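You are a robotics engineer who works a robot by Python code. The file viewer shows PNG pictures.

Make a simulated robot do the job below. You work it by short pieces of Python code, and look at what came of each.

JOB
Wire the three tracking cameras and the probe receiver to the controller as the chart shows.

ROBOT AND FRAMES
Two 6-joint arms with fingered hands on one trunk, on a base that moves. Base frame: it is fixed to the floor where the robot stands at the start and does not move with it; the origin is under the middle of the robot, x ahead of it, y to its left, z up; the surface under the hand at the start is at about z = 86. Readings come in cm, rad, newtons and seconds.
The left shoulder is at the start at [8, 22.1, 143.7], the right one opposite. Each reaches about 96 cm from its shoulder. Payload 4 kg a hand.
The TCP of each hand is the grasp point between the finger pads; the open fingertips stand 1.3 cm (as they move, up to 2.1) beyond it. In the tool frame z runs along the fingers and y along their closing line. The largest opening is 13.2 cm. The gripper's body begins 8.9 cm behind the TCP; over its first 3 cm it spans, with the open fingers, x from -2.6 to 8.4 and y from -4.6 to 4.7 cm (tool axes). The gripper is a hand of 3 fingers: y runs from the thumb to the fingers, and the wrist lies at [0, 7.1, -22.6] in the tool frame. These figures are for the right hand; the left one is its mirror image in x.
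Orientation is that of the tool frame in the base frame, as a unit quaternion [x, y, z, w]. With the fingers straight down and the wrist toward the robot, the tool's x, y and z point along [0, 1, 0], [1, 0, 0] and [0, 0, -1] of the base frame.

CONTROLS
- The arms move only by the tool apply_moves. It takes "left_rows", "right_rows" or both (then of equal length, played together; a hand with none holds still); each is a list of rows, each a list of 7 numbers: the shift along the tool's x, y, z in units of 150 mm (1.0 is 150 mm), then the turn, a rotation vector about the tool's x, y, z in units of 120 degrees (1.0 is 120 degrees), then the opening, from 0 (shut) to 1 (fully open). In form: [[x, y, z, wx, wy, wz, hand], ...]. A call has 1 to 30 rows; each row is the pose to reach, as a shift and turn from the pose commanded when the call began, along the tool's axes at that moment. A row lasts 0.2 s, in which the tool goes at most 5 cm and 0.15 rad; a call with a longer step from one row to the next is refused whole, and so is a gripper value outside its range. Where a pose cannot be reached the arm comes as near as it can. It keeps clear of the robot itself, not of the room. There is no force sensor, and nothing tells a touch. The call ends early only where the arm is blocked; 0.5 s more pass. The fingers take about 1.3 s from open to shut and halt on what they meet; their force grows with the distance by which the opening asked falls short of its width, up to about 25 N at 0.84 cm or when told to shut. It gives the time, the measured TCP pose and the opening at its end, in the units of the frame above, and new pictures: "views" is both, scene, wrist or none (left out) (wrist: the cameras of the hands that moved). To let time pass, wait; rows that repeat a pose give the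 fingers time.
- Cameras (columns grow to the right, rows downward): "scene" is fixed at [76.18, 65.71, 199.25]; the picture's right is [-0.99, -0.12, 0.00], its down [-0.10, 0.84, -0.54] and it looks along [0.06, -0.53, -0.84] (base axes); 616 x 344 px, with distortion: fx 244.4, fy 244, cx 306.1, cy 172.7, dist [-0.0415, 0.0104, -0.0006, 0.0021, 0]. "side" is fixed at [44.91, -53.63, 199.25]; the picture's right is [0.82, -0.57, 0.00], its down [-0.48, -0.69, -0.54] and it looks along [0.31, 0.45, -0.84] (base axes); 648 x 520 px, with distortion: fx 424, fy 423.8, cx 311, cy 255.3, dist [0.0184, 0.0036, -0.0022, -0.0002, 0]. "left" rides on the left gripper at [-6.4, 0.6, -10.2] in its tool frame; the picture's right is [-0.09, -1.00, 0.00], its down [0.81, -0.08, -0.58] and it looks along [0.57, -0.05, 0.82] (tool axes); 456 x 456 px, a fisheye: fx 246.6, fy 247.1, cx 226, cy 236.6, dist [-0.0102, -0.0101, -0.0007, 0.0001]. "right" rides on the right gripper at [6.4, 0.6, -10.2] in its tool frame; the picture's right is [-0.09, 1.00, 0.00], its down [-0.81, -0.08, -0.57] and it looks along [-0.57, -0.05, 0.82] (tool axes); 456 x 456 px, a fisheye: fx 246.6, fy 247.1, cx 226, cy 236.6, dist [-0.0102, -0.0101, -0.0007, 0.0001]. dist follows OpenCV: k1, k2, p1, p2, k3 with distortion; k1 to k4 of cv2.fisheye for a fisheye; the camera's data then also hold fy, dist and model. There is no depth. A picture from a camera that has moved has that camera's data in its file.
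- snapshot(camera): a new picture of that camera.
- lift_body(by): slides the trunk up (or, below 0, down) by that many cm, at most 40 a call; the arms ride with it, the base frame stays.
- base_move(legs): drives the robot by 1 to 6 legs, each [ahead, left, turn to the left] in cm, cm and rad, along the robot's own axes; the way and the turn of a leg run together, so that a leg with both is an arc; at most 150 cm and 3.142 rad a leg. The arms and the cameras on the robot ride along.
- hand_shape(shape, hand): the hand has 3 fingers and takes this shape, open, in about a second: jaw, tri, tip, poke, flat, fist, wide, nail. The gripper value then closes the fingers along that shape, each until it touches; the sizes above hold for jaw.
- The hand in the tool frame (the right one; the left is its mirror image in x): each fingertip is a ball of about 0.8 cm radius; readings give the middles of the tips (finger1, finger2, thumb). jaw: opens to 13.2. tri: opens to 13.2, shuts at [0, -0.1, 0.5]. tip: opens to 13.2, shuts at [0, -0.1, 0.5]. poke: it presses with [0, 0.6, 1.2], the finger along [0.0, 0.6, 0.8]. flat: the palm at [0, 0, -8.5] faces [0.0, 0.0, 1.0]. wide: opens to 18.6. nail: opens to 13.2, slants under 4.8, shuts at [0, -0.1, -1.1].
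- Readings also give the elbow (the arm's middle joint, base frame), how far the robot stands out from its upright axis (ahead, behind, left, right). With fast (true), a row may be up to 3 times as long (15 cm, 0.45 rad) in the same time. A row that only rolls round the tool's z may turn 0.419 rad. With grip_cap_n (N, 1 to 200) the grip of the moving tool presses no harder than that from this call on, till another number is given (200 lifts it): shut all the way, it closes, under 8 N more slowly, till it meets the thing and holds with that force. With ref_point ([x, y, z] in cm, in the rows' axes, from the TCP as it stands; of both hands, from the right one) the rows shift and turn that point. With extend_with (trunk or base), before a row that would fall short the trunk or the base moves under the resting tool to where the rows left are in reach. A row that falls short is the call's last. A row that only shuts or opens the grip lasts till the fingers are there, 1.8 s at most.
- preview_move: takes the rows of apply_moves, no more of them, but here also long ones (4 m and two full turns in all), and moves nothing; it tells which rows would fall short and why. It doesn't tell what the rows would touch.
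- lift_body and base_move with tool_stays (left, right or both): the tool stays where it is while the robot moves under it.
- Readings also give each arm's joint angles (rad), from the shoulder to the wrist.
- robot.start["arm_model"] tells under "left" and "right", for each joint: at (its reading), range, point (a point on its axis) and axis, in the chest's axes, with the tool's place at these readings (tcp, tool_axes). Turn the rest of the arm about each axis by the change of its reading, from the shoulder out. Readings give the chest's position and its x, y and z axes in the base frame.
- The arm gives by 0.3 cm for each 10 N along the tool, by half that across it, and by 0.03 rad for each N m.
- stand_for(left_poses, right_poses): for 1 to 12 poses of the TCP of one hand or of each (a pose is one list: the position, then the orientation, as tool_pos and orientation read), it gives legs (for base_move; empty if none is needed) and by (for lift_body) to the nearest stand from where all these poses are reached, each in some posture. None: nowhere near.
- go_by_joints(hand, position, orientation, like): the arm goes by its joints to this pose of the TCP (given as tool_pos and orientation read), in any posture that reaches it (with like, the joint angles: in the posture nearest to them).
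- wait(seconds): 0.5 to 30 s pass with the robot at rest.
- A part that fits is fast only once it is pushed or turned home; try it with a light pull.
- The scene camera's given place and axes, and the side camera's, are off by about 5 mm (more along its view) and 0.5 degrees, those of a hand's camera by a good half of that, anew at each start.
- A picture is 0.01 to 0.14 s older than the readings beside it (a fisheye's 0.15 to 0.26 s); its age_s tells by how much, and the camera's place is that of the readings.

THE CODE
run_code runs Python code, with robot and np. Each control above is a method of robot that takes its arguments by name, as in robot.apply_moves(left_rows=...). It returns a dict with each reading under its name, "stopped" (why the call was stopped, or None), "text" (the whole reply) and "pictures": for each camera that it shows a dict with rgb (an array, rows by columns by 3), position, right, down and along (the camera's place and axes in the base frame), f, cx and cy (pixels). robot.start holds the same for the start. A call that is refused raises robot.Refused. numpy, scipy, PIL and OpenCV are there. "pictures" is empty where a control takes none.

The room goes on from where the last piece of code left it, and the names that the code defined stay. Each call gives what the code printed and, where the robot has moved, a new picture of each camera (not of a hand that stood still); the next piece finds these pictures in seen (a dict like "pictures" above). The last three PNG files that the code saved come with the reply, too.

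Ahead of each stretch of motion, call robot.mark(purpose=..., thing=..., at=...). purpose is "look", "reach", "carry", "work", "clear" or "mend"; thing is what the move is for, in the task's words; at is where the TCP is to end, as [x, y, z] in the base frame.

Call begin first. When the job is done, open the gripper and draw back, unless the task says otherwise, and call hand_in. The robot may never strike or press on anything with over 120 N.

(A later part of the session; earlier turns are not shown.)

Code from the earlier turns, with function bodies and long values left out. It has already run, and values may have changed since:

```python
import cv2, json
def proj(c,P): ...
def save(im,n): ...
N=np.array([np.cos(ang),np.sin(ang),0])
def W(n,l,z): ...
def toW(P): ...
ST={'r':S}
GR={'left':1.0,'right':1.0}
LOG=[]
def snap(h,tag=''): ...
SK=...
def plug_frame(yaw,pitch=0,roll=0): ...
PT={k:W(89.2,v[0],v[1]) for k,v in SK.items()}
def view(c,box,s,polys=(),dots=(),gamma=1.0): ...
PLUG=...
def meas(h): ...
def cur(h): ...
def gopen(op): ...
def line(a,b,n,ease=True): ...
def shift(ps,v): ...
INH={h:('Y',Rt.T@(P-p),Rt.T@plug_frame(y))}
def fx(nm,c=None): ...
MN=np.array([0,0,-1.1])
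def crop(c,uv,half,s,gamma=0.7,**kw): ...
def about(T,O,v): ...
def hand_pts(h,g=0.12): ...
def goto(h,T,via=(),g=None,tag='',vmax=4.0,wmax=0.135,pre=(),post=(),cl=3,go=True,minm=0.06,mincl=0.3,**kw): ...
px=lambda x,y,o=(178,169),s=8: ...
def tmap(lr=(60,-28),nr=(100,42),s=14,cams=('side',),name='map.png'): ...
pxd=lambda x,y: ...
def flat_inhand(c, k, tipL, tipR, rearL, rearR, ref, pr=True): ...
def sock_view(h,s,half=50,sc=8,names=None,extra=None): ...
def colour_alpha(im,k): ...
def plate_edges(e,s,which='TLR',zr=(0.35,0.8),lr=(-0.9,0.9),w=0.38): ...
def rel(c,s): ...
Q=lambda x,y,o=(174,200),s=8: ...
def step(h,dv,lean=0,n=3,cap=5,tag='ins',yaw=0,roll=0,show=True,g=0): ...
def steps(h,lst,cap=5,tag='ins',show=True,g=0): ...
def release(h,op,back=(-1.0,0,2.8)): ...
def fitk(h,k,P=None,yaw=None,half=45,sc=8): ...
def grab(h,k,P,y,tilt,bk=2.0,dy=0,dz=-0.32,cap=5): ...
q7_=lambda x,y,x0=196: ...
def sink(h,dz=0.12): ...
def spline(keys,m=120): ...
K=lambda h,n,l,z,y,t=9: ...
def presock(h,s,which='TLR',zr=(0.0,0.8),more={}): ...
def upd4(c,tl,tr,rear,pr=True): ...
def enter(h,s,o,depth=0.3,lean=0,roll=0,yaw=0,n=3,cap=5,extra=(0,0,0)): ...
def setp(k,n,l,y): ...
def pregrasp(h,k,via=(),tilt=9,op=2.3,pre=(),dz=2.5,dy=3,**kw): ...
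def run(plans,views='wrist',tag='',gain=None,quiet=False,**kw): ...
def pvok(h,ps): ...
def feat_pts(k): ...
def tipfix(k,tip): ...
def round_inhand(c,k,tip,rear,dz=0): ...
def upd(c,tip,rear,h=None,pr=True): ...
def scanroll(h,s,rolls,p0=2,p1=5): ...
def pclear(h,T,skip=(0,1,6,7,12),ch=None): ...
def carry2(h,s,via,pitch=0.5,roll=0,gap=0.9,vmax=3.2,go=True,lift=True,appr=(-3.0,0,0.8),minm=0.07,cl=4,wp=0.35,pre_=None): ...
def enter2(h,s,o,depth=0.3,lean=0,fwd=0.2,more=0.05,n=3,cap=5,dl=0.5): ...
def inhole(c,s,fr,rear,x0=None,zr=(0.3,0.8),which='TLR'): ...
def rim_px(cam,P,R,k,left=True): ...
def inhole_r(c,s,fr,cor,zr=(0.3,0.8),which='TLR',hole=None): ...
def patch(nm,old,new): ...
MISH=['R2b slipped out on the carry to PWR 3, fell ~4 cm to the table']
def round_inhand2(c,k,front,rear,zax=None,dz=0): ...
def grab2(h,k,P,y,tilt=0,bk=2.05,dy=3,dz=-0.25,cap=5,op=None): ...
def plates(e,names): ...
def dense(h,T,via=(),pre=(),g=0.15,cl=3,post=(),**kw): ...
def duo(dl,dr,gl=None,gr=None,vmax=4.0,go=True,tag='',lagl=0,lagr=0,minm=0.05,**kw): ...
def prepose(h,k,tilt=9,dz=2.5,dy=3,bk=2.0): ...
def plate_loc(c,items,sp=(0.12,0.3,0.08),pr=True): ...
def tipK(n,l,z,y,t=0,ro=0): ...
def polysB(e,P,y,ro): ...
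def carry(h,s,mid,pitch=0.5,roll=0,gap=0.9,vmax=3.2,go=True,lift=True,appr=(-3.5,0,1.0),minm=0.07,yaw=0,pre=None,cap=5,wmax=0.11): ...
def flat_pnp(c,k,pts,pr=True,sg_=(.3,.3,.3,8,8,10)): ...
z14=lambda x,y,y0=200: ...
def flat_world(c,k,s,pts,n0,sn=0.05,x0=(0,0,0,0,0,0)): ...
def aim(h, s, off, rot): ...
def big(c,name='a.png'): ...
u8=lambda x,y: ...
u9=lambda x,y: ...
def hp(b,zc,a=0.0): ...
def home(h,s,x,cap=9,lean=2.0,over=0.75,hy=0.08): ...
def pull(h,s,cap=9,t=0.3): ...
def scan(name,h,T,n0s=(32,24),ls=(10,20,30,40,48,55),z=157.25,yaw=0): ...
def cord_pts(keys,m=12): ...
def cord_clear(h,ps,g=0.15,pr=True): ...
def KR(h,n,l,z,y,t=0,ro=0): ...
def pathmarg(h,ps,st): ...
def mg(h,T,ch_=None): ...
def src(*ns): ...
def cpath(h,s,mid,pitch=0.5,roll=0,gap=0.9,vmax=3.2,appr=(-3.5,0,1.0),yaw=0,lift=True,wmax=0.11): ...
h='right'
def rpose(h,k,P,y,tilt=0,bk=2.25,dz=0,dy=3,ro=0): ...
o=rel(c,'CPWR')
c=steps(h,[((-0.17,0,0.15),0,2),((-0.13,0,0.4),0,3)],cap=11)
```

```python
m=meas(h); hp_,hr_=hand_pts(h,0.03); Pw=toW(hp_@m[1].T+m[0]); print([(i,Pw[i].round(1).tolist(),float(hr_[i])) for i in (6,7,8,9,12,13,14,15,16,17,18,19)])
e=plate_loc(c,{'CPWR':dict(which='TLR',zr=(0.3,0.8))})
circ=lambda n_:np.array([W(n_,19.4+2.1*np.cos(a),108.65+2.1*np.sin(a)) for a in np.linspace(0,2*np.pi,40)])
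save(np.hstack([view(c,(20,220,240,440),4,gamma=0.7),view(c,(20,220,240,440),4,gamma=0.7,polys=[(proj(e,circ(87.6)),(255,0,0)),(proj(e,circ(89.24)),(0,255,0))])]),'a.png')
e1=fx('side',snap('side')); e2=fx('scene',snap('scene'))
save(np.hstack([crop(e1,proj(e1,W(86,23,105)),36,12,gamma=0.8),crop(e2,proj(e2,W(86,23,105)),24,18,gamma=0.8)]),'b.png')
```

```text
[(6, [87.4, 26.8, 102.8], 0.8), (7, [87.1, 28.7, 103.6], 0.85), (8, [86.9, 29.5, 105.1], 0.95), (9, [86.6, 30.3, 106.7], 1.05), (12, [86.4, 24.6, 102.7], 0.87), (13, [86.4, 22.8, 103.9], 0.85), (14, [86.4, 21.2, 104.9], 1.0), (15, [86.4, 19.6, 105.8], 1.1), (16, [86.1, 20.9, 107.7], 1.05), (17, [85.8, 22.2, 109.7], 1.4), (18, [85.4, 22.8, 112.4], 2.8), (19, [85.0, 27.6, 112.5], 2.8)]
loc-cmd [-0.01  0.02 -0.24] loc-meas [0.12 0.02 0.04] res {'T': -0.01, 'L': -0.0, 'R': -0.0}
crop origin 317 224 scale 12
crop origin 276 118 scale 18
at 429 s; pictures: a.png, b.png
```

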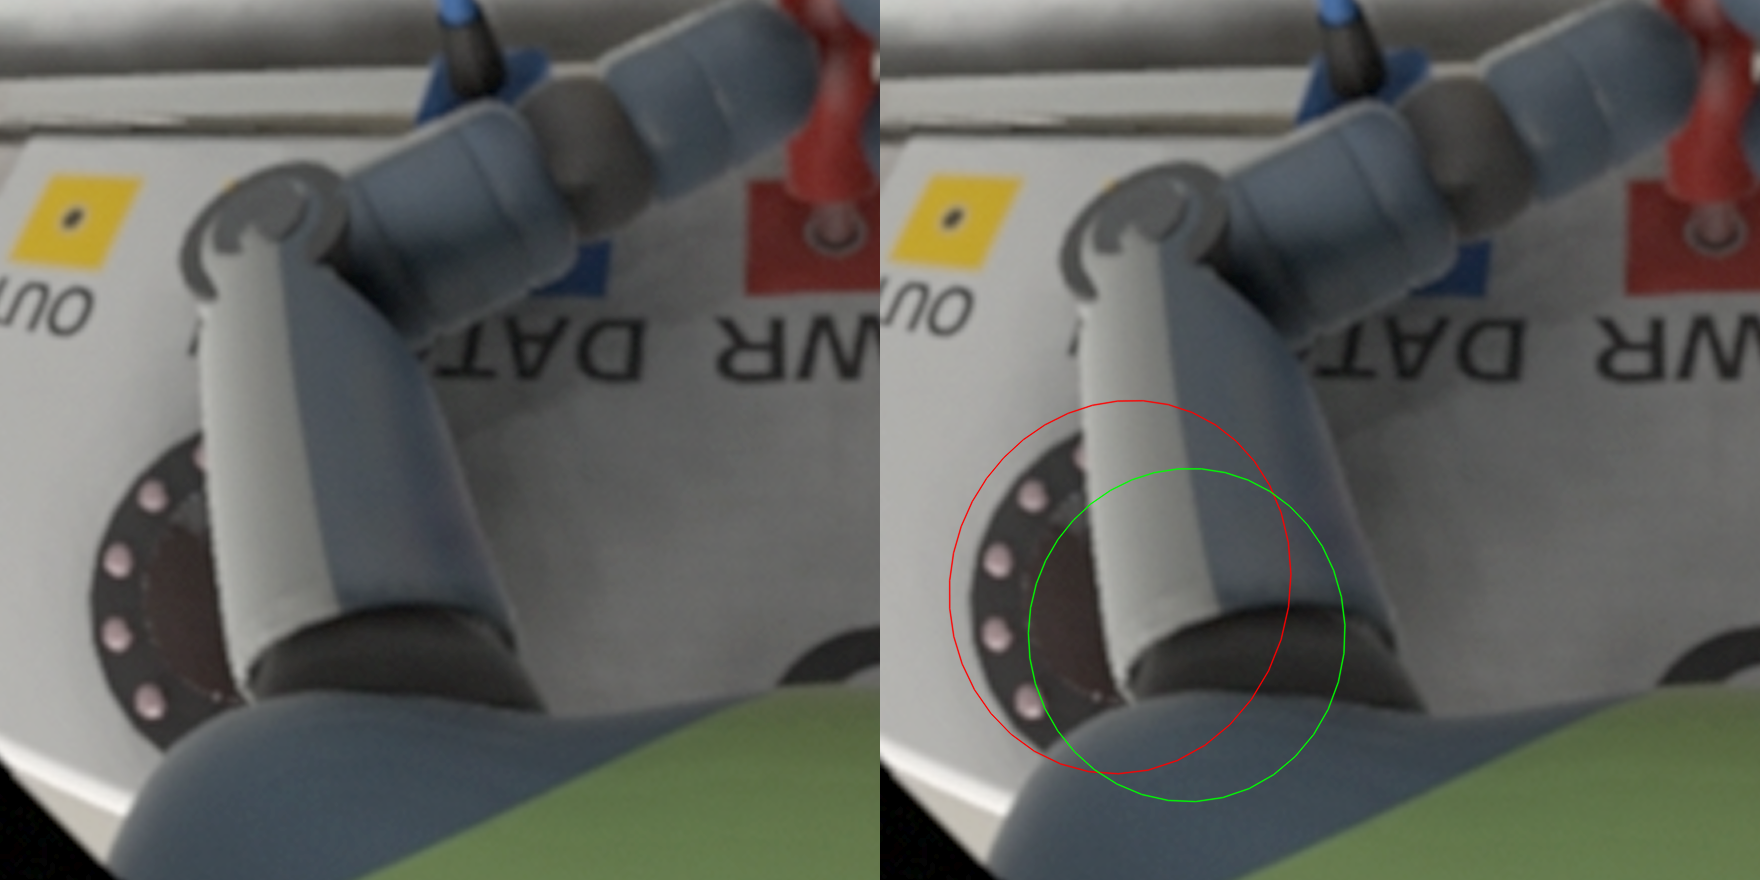

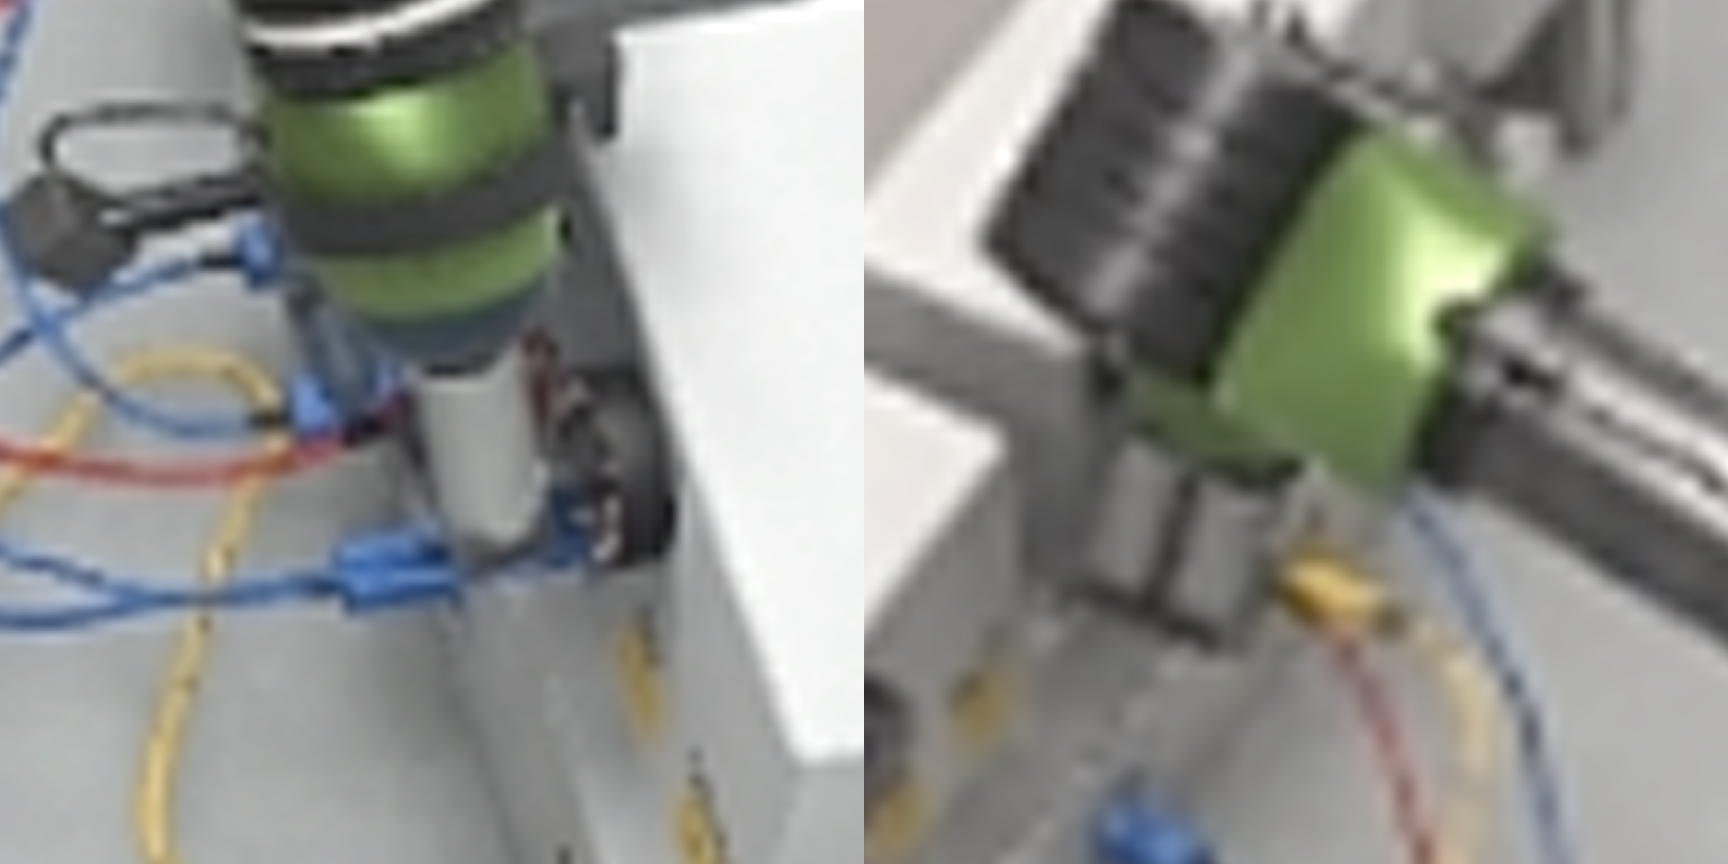

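```python
robot.mark(purpose='work',thing='level the red power plug in camera C PWR',at=(cur(h)[0]+W(-0.05,0,0.55)).tolist())
c=steps(h,[((-0.03,0,0.55),0,4)],cap=9); big(c)
```

```text
clear (-0.0, 4, 15, 0.41)
right W [ 86.38  25.58 102.21] err [-0.12 -0.1  -0.15] [ 0.1 -0.   0.1] open 0.32 [[1.26, 0.83, -1.1], [-1.15, 1.02, -1.0], [0.09, -1.0, -1.27]] t 430.0
at 430 s; pictures: scene, right, side, d1.png, a.png
```

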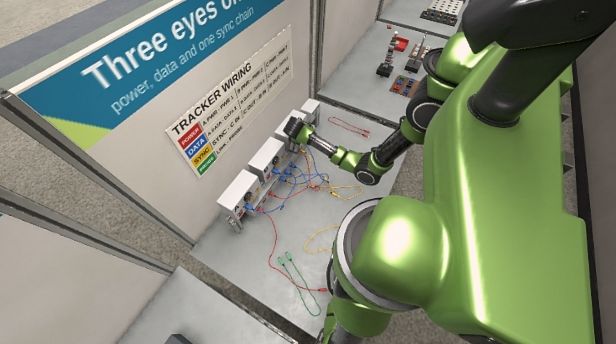

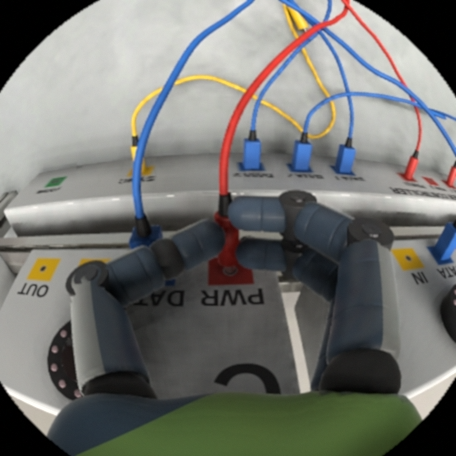

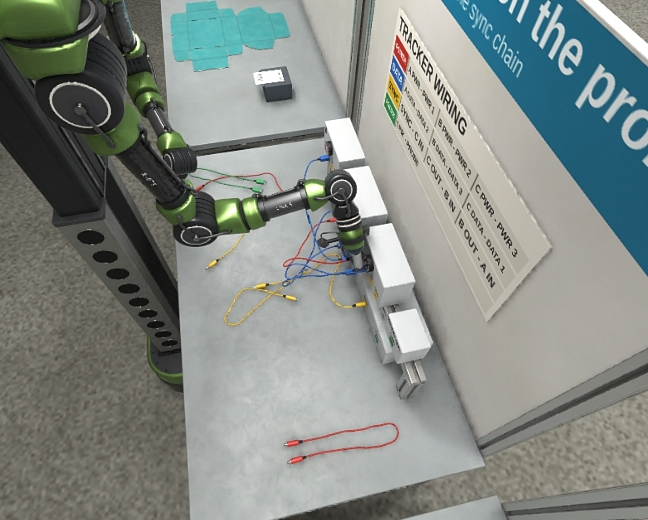

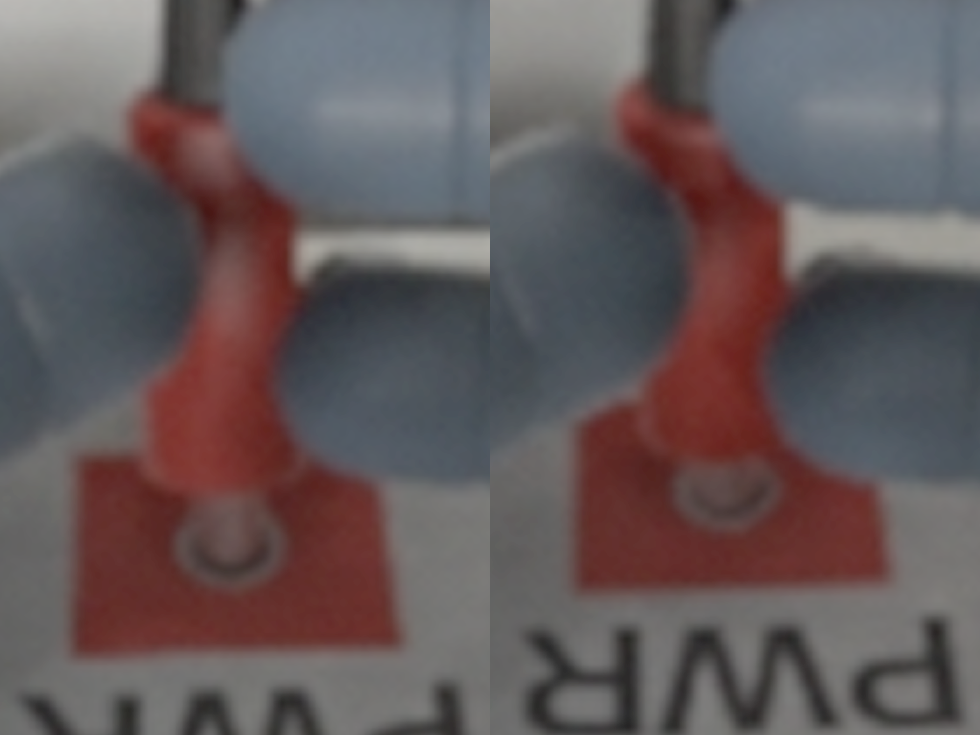

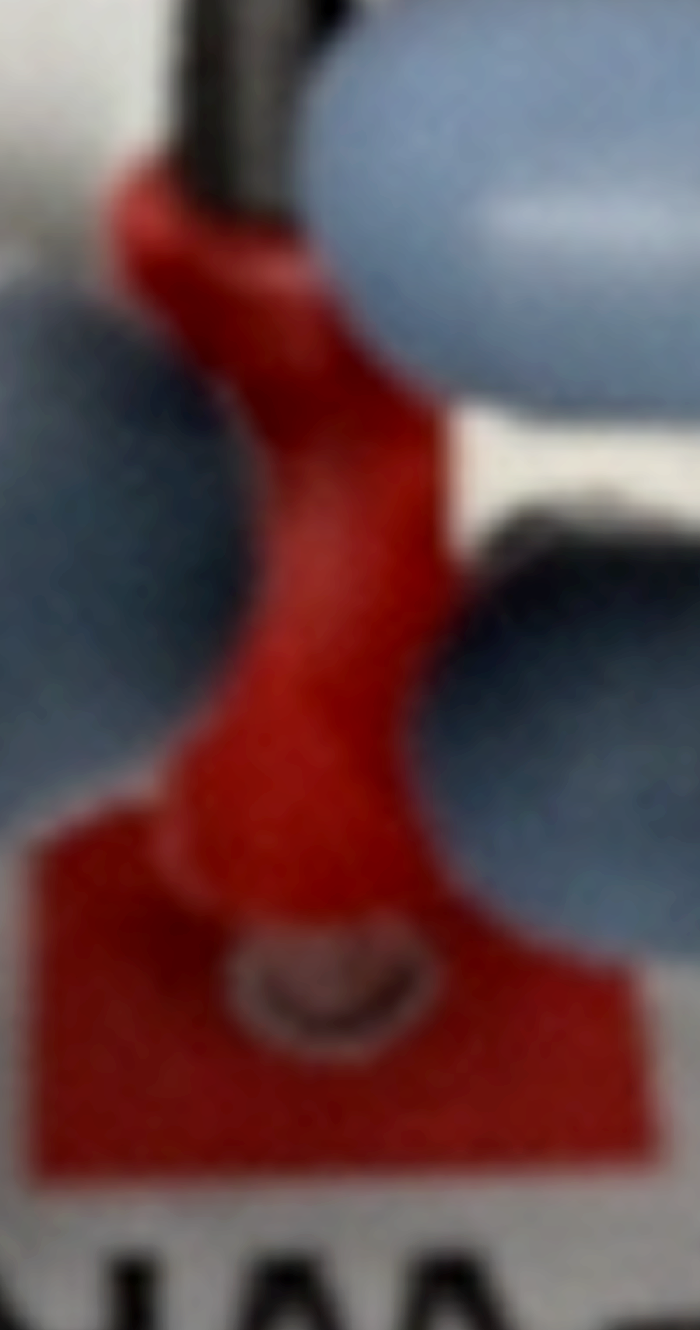

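```python
x=inhole(c,'CPWR',(716,463),(688,113))
```

```text
loc-cmd [-0.04 -0.06 -0.16] loc-meas [ 0.08  0.05 -0.01] res {'T': -0.01, 'L': 0.0, 'R': 0.0}
gap 0.53 yaw 4.7 pitch 16.9 res [ 0.8 -0.1 -0.2  0. ] mid in tool [-0.96 -0.19 -0.02] was [-0.73 -0.11 -1.09] grip off axis [-0.2  -0.74]
at 430 s; pictures: d2.png
```

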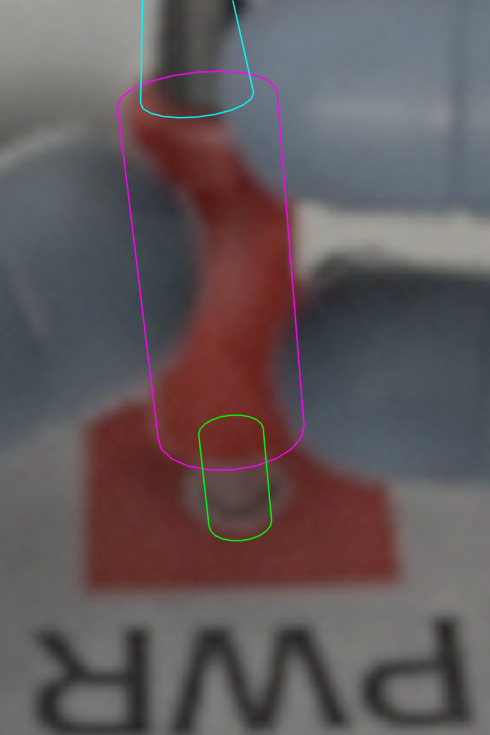

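```python
robot.mark(purpose='work',thing='red power plug into camera C PWR',at=(cur(h)[0]+W(0.3,0.15,0.55)).tolist())
c=steps(h,[((0.03,0.17,0.5),0.5,4),((0.3,0,0.05),1.0,2)],cap=9); big(c)
```

```text
clear (-0.3, 4, 15, 0.41)
right W [ 86.58  25.85 102.77] err [-0.28 -0.01 -0.15] [-0.1  0.2 -0.1] open 0.28 [[1.26, 0.83, -1.1], [-1.24, 0.7, -1.27], [0.09, -1.0, -1.27]] t 431.5
at 432 s; pictures: scene, right, side, d1.png, a.png
```

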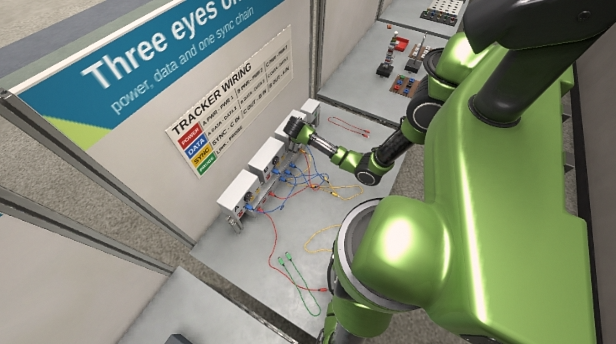

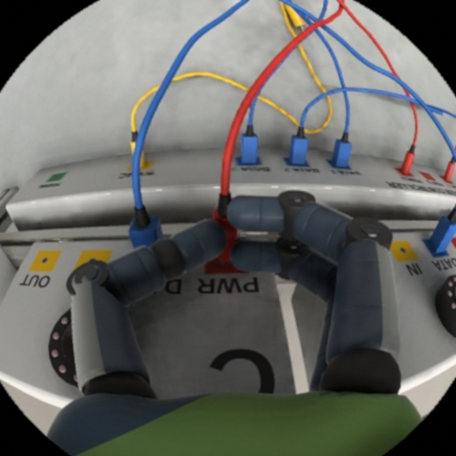

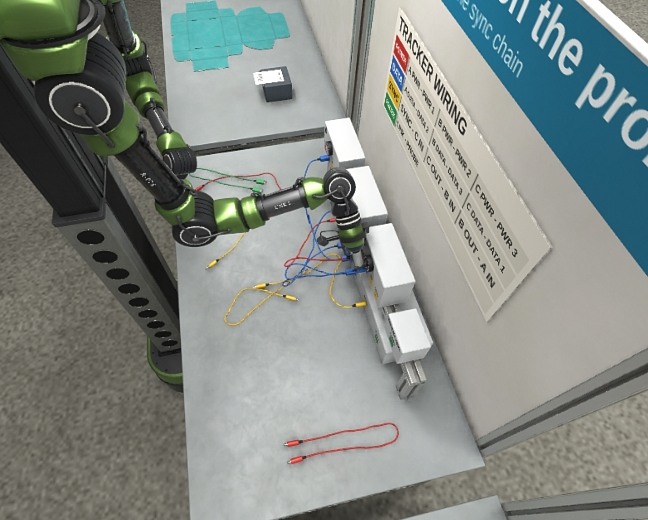

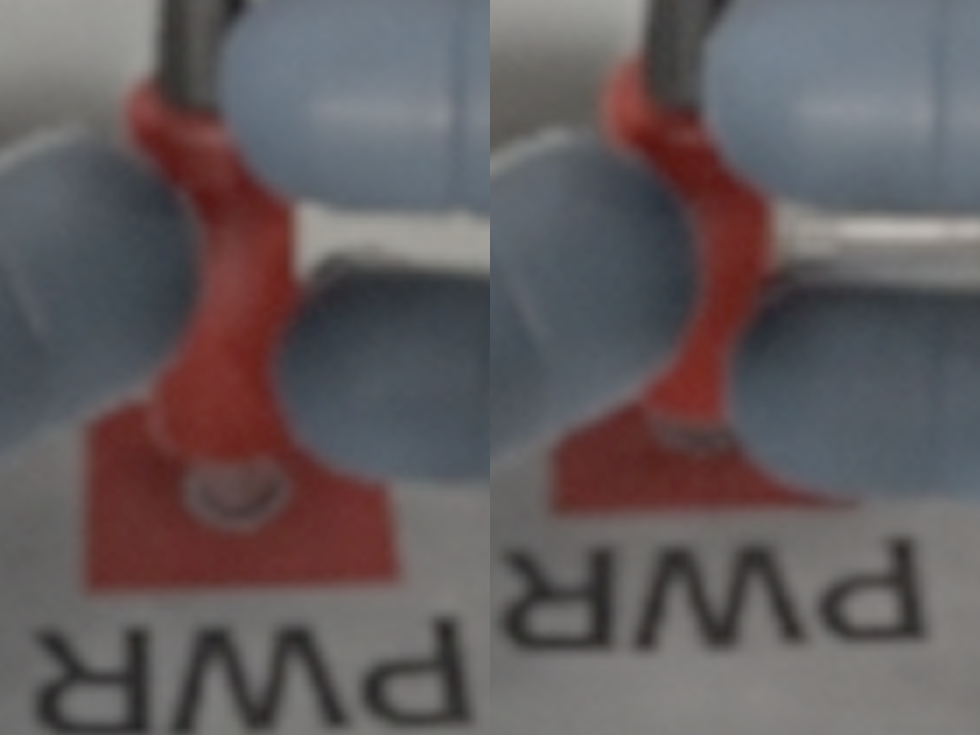

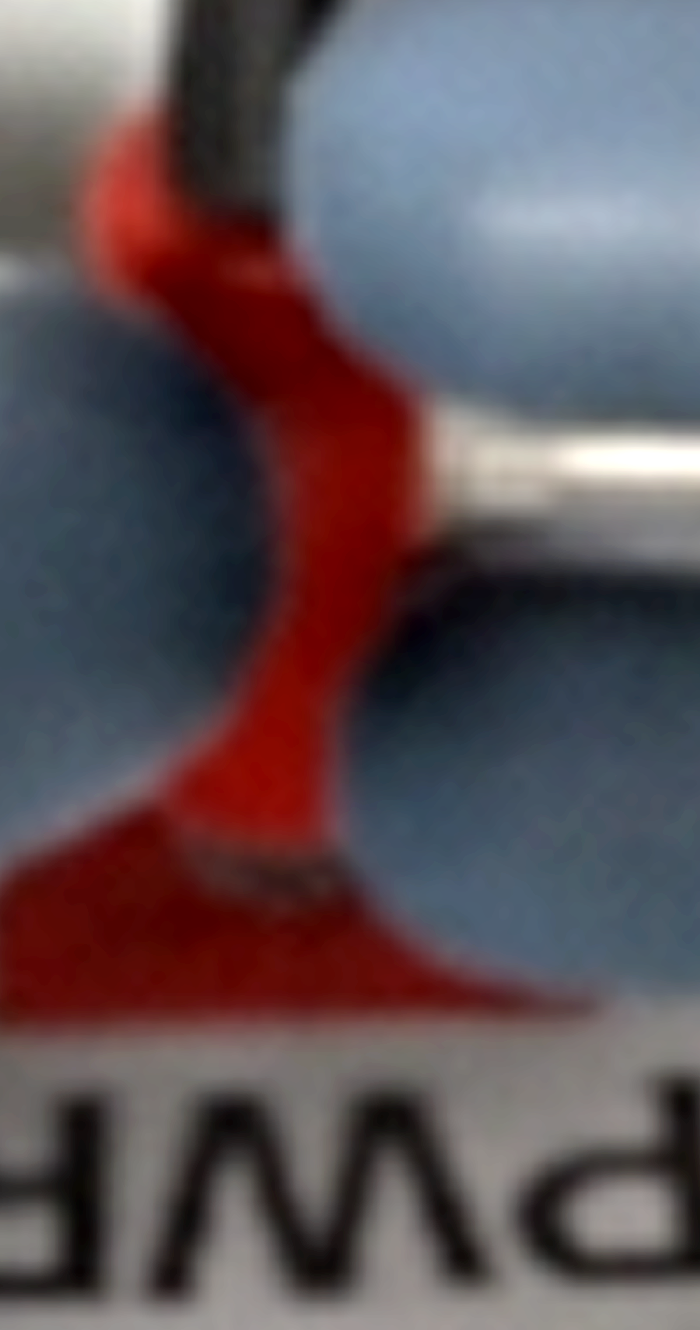

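```python
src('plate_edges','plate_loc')
x=inhole(c,'CPWR',(698,425),(672,113),which='TR',zr=(0.6,1.0))
```

```text
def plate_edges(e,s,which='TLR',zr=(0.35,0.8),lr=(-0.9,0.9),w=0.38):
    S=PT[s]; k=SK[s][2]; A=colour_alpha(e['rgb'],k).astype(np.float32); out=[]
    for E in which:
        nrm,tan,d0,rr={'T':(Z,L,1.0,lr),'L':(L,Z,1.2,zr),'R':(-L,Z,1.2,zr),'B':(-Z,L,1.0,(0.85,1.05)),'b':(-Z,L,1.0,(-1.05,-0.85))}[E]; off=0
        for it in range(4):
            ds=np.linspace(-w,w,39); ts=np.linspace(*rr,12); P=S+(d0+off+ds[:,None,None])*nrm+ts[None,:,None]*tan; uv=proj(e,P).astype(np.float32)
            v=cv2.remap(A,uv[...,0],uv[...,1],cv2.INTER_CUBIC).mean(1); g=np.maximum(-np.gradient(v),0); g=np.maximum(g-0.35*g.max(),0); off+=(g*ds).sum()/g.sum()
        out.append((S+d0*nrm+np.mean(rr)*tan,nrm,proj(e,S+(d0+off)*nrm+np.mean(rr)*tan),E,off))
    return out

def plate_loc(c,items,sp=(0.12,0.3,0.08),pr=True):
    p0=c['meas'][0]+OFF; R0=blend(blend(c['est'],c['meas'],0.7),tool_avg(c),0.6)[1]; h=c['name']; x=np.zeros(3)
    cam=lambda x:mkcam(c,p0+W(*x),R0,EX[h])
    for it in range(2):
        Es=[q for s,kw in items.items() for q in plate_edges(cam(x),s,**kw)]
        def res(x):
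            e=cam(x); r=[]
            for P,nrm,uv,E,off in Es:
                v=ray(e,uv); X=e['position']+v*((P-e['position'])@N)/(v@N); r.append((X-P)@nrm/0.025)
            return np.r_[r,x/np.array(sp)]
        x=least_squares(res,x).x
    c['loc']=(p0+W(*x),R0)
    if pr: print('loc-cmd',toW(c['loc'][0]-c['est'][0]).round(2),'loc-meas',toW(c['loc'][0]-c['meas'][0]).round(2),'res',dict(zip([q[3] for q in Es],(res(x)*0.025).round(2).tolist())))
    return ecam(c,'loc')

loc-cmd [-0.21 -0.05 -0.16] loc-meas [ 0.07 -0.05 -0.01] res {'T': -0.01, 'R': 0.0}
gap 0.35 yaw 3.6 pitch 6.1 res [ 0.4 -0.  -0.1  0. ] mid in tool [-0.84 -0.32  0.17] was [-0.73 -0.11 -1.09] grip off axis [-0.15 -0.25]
at 432 s; pictures: d2.png
```

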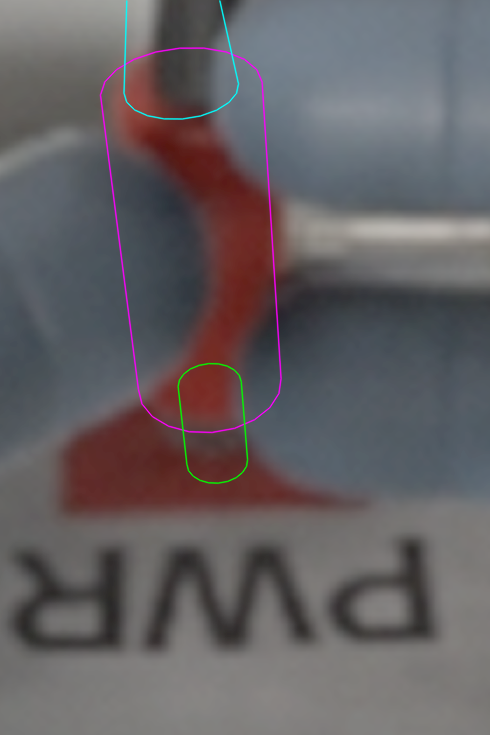

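```python
MISH.append('R2a slid low in the grip at C PWR and was regripped in the socket')
T0=cur(h); Qm=T0[0]+T0[1]@MN; T1=shift(about(T0,Qm,N*-3.5),W(0,-0.1,101.72-toW(T0[0])[2])); print(toW(T1[0]).round(2),toW(T1[1][:,2]).round(3))
hp_,hr_=hand_pts(h,gopen(1.7)); Pw=toW(hp_@T1[1].T+T1[0]); print([(i,Pw[i].round(1).tolist(),float(hr_[i])) for i in (0,6,12,13,14,15,16)])
```

```text
[ 86.86  25.69 101.72] [ 0.138 -0.018 -0.99 ]
[(0, [85.4, 27.3, 102.5], 0.8), (6, [87.7, 27.6, 102.9], 0.8), (12, [86.9, 24.0, 103.0], 0.87), (13, [86.8, 22.4, 104.3], 0.85), (14, [86.8, 20.9, 105.3], 1.0), (15, [86.8, 19.5, 106.4], 1.1), (16, [86.4, 21.1, 108.2], 1.05)]
at 432 s; pictures: none, as the robot has not moved
```

```python
robot.mark(purpose='mend',thing='regrip the red power plug in camera C PWR',at=T1[0].tolist())
Tb=shift(T0,W(-0.15,0,-0.1))
r=run({h:([Tb]+line(Tb,T1,3),gopen(1.7))},tag='regrip'); c1=ST[h]
save(np.hstack([view(x,(196,200,266,305),7,gamma=0.6) for x in (c,c1)]),'d1.png')
```

```text
right W [ 87.01  25.62 101.65] err [ 0.15 -0.07 -0.07] [-0.1 -0.6 -0.2] open 1.81  t 432.9
at 433 s; pictures: scene, right, side, d1.png
```

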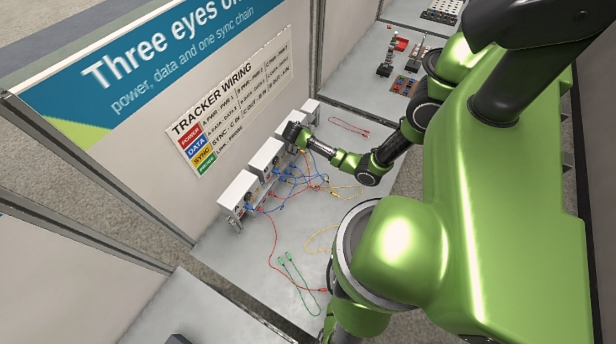

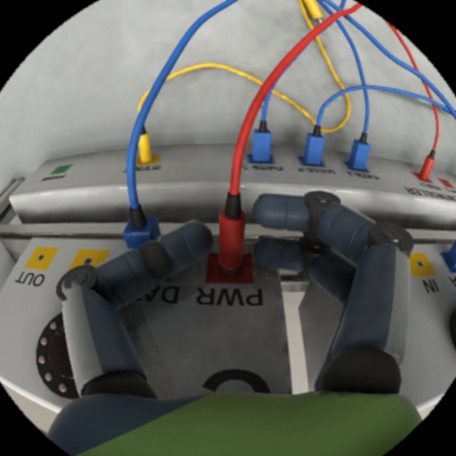

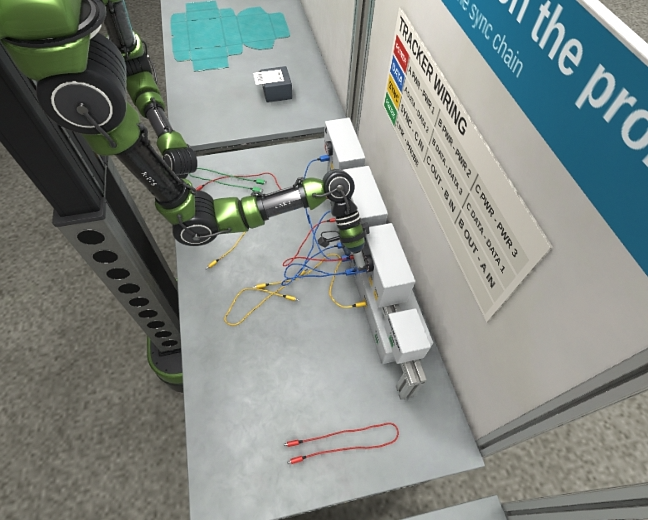

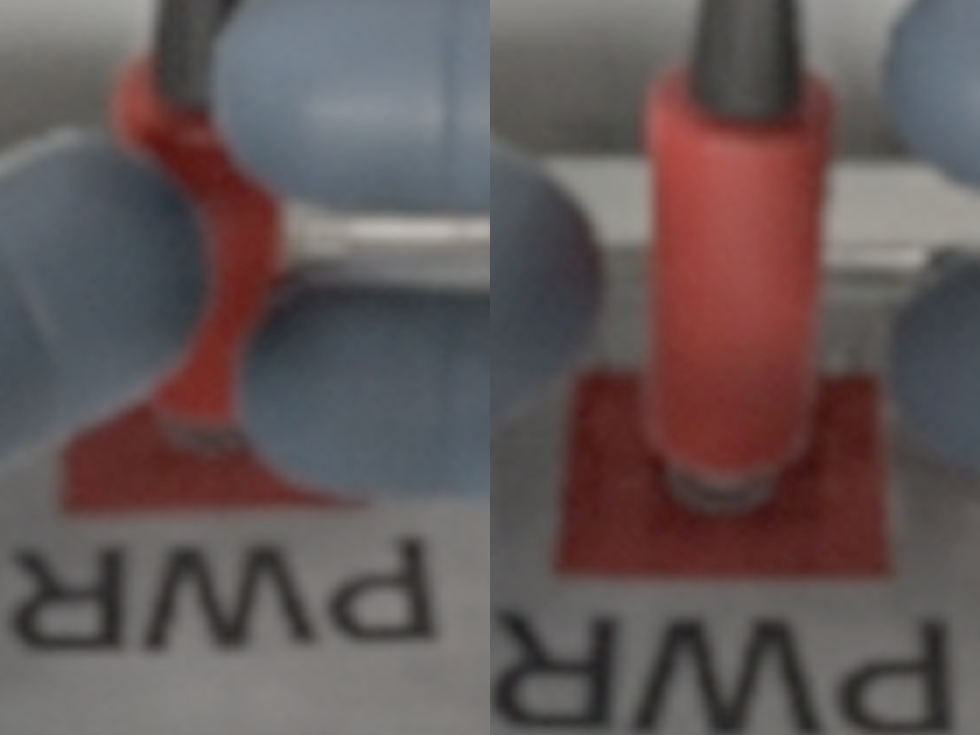

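```python
c=c1; x=inhole(c,'CPWR',(726,476),(745,121))
def inh_from_hole(c,s,x):
    k=SK[s][2]; d=PLUG[k]; R=plug_frame(x[1],x[2],0); P=PT[s]-R[:,0]*(x[0]+d['Lb']/2); p,Rh=c['loc']; return k,Rh.T@(P-p),Rh.T@R
print(inh_from_hole(c,'CPWR',x))
```

```text
loc-cmd [ 0.3  -0.08  0.  ] loc-meas [ 0.15 -0.01  0.07] res {'T': -0.02, 'L': -0.01, 'R': -0.01}
gap 0.34 yaw -1.7 pitch 12.4 res [ 0.6  0.  -0.1 -0. ] mid in tool [-0.52  0.05 -0.72] was [-0.73 -0.11 -1.09] grip off axis [ 0.07 -0.51]
('R', array([-0.52495461,  0.04816967, -0.7169696 ]), array([[-0.98996711, -0.12223143,  0.07088445],
       [-0.12308334,  0.99236599, -0.00776109],
       [-0.06939467, -0.01640792, -0.99745434]]))
at 433 s; pictures: d2.png
```

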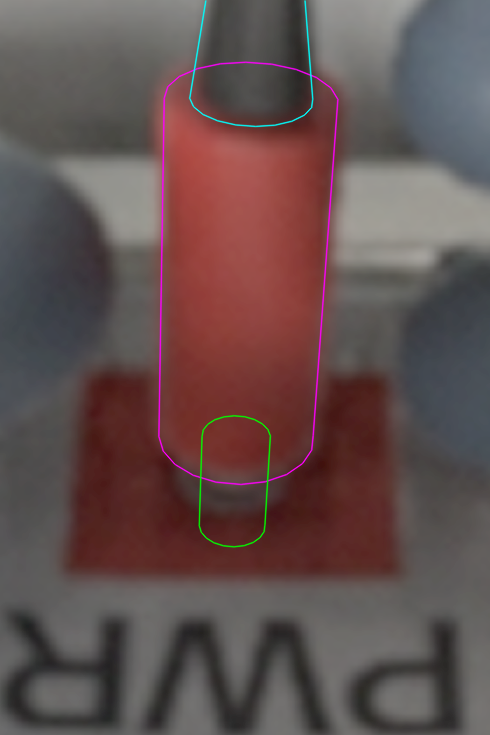

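```python
T0=cur(h); T1=shift(T0,W(-0.47,0.05,-0.03))
r=run({h:(line(T0,T1,2)+[T1]*2,[GR[h],GR[h],0,0])},tag='regrip',grip_cap_n=6); c=ST[h]
save(np.hstack([view(x,(196,200,266,305),7,gamma=0.6) for x in (c1,c)]),'d1.png')
```

```text
right W [ 86.53  25.7  101.67] err [ 0.14 -0.04 -0.02] [ 0.1 -0.4 -0. ] open 0.61 [[1.21, 1.14, -1.15], [-1.21, 1.06, -1.09], [0.01, -1.17, -1.19]] t 434.8
at 435 s; pictures: scene, right, side, d1.png
```

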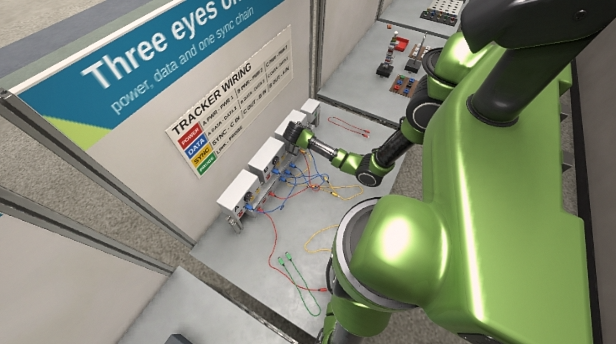

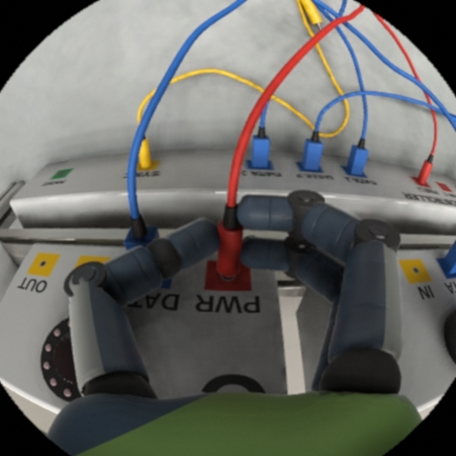

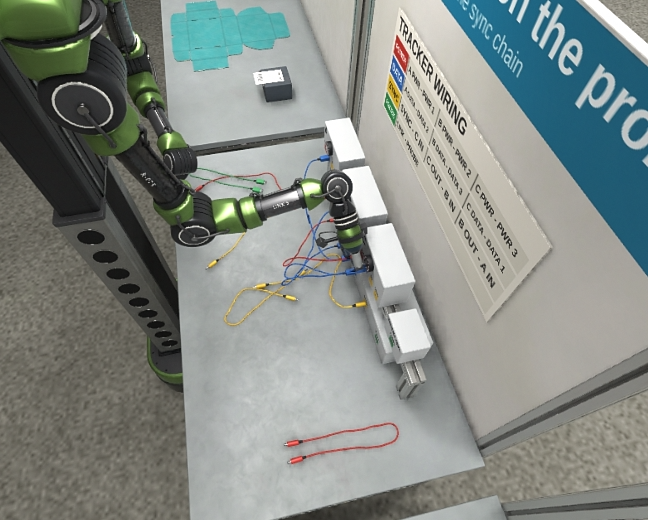

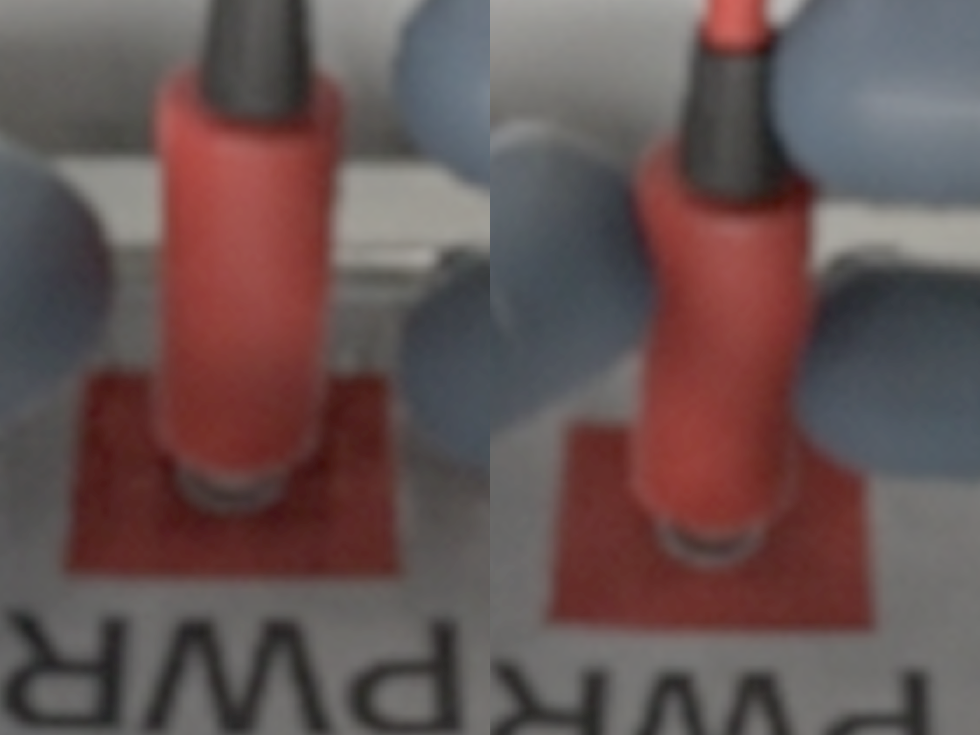

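```python
x=inhole(c,'CPWR',(710,535),(733,207)); INH[h]=inh_from_hole(c,'CPWR',x)
```

```text
loc-cmd [ 0.2  -0.05 -0.02] loc-meas [ 0.07 -0.01  0.  ] res {'T': -0.01, 'L': -0.0, 'R': -0.0}
gap 0.34 yaw -1.8 pitch 9.8 res [ 1.1  0.1 -0.1 -0. ] mid in tool [-1.08 -0.08 -0.76] was [-0.73 -0.11 -1.09] grip off axis [ 0.07 -0.4 ]
at 435 s; pictures: d2.png
```

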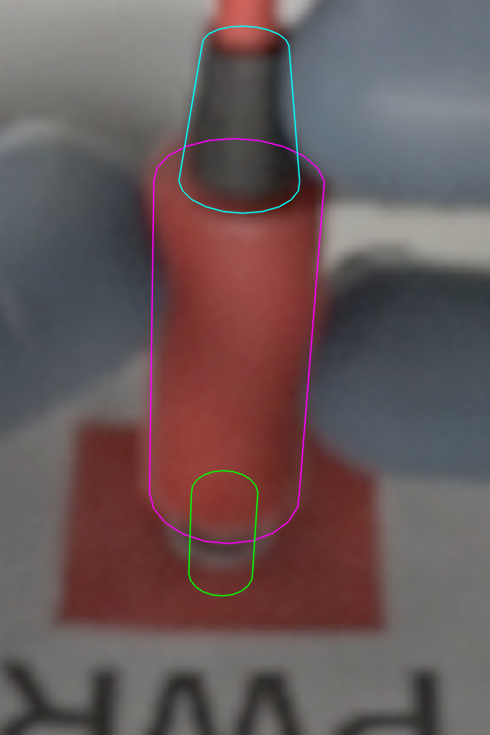

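```python
robot.mark(purpose='work',thing='press red power plug home in camera C PWR',at=(cur(h)[0]+W(1.4,0,0.15)).tolist())
c=steps(h,[((0.15,-0.03,0.17),0.7,2),((1.2,-0.03,0.0),1.8,5)],cap=9); big(c)
```

```text
clear (-1.0, 4, 15, 0.47)
right W [ 86.93  25.6  101.71] err [-0.84 -0.08 -0.16] [-0.1  0.2 -0.3] open 0.57 [[1.21, 1.14, -1.15], [-1.24, 1.05, -1.01], [0.01, -1.17, -1.19]] t 436.5
at 437 s; pictures: scene, right, side, d1.png, a.png
```

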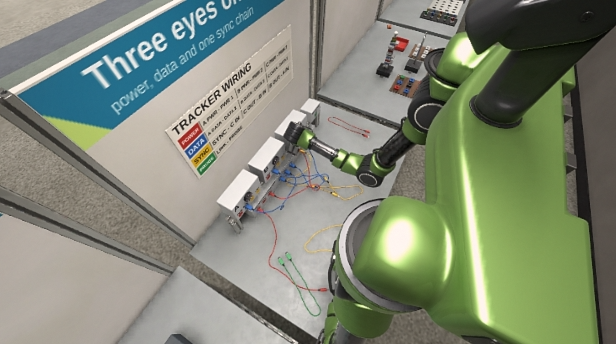

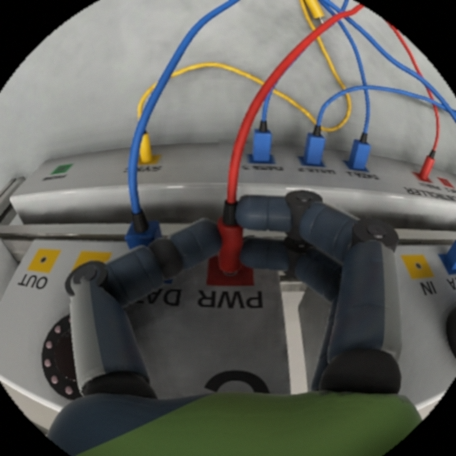

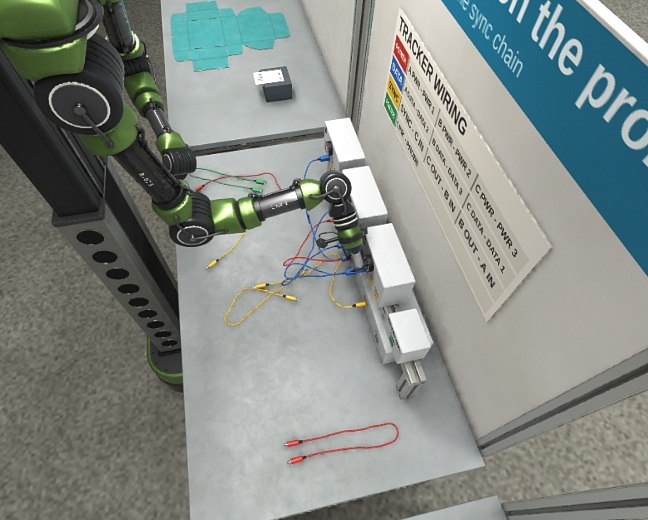

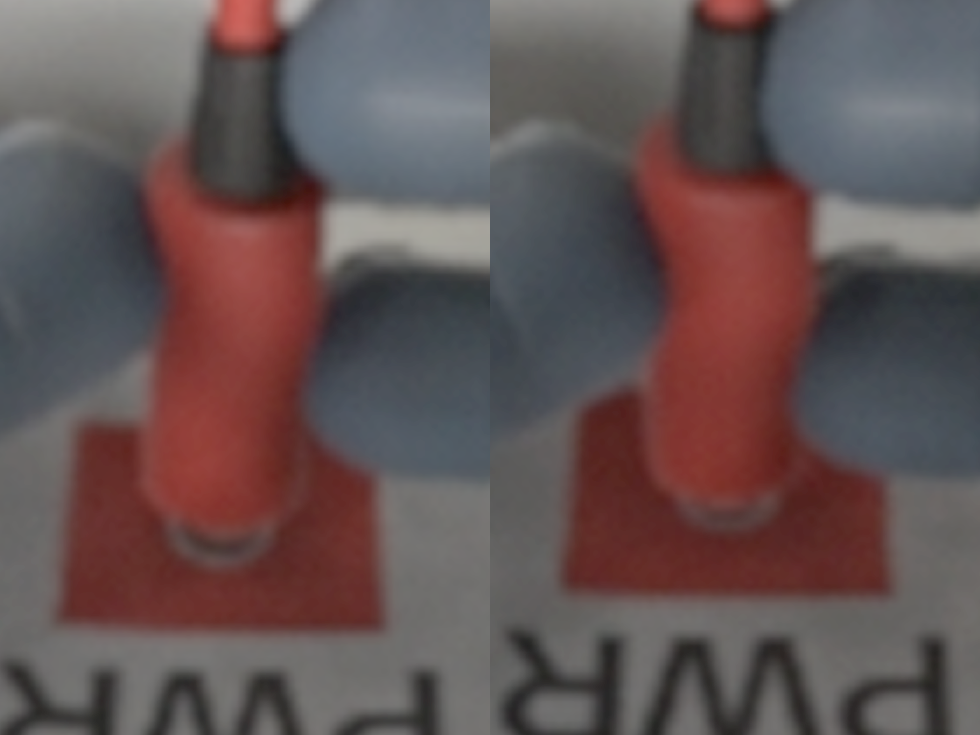

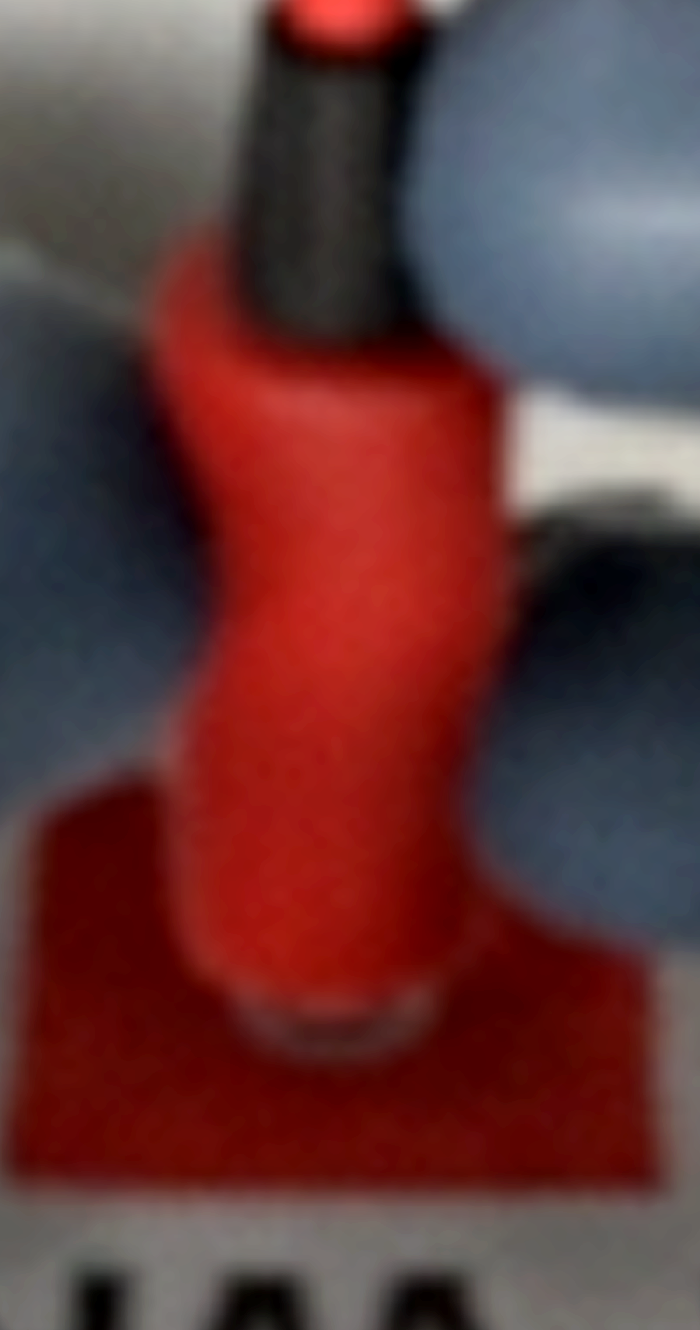

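```python
ids=[160,161,162,163,193,194,195,196]
ims=[view(LOG[i],(196,200,266,305),7,gamma=0.6) for i in ids]
for im,i in zip(ims,ids):
    cv2.putText(im,str(i),(5,20),0,0.6,(255,0,0),2); cc=LOG[i]; print(i,toW(cc['meas'][0]).round(2),'err',toW(cc['meas'][0]-cc['est'][0]).round(2),'lean %.1f'%np.degrees(np.arcsin(cc['meas'][1][:,2]@N)))
save(np.vstack([np.hstack(ims[:4]),np.hstack(ims[4:])]),'a.png')
x=inhole(c,'CPWR',(724,506),(727,180))
```

```text
160 [86.54 58.75 89.03] err [-0.5  -0.04 -0.3 ] lean 8.0
161 [86.61 58.55 89.73] err [-0.29 -0.01 -0.15] lean 8.6
162 [87.09 58.6  89.76] err [-0.42  0.07 -0.21] lean 9.8
163 [86.79 58.58 89.85] err [0.03 0.05 0.03] lean 11.0
193 [86.86 48.46 89.23] err [-0.53  0.26 -0.21] lean 11.1
194 [87.14 48.35 89.27] err [-0.68  0.18 -0.12] lean 12.0
195 [87.51 48.4  89.26] err [-0.62  0.11 -0.16] lean 12.8
196 [87.27 48.54 89.29] err [ 0.31  0.2  -0.08] lean 13.1
loc-cmd [-0.82 -0.09 -0.16] loc-meas [ 0.03 -0.01 -0.01] res {'T': -0.01, 'L': -0.01, 'R': -0.01}
gap 0.28 yaw 0.3 pitch 8.8 res [ 0.4  0.  -0.  -0. ] mid in tool [-0.81 -0.01 -0.79] was [-1.08 -0.08 -0.76] grip off axis [-0.01 -0.35]
at 437 s; pictures: a.png, d2.png
```

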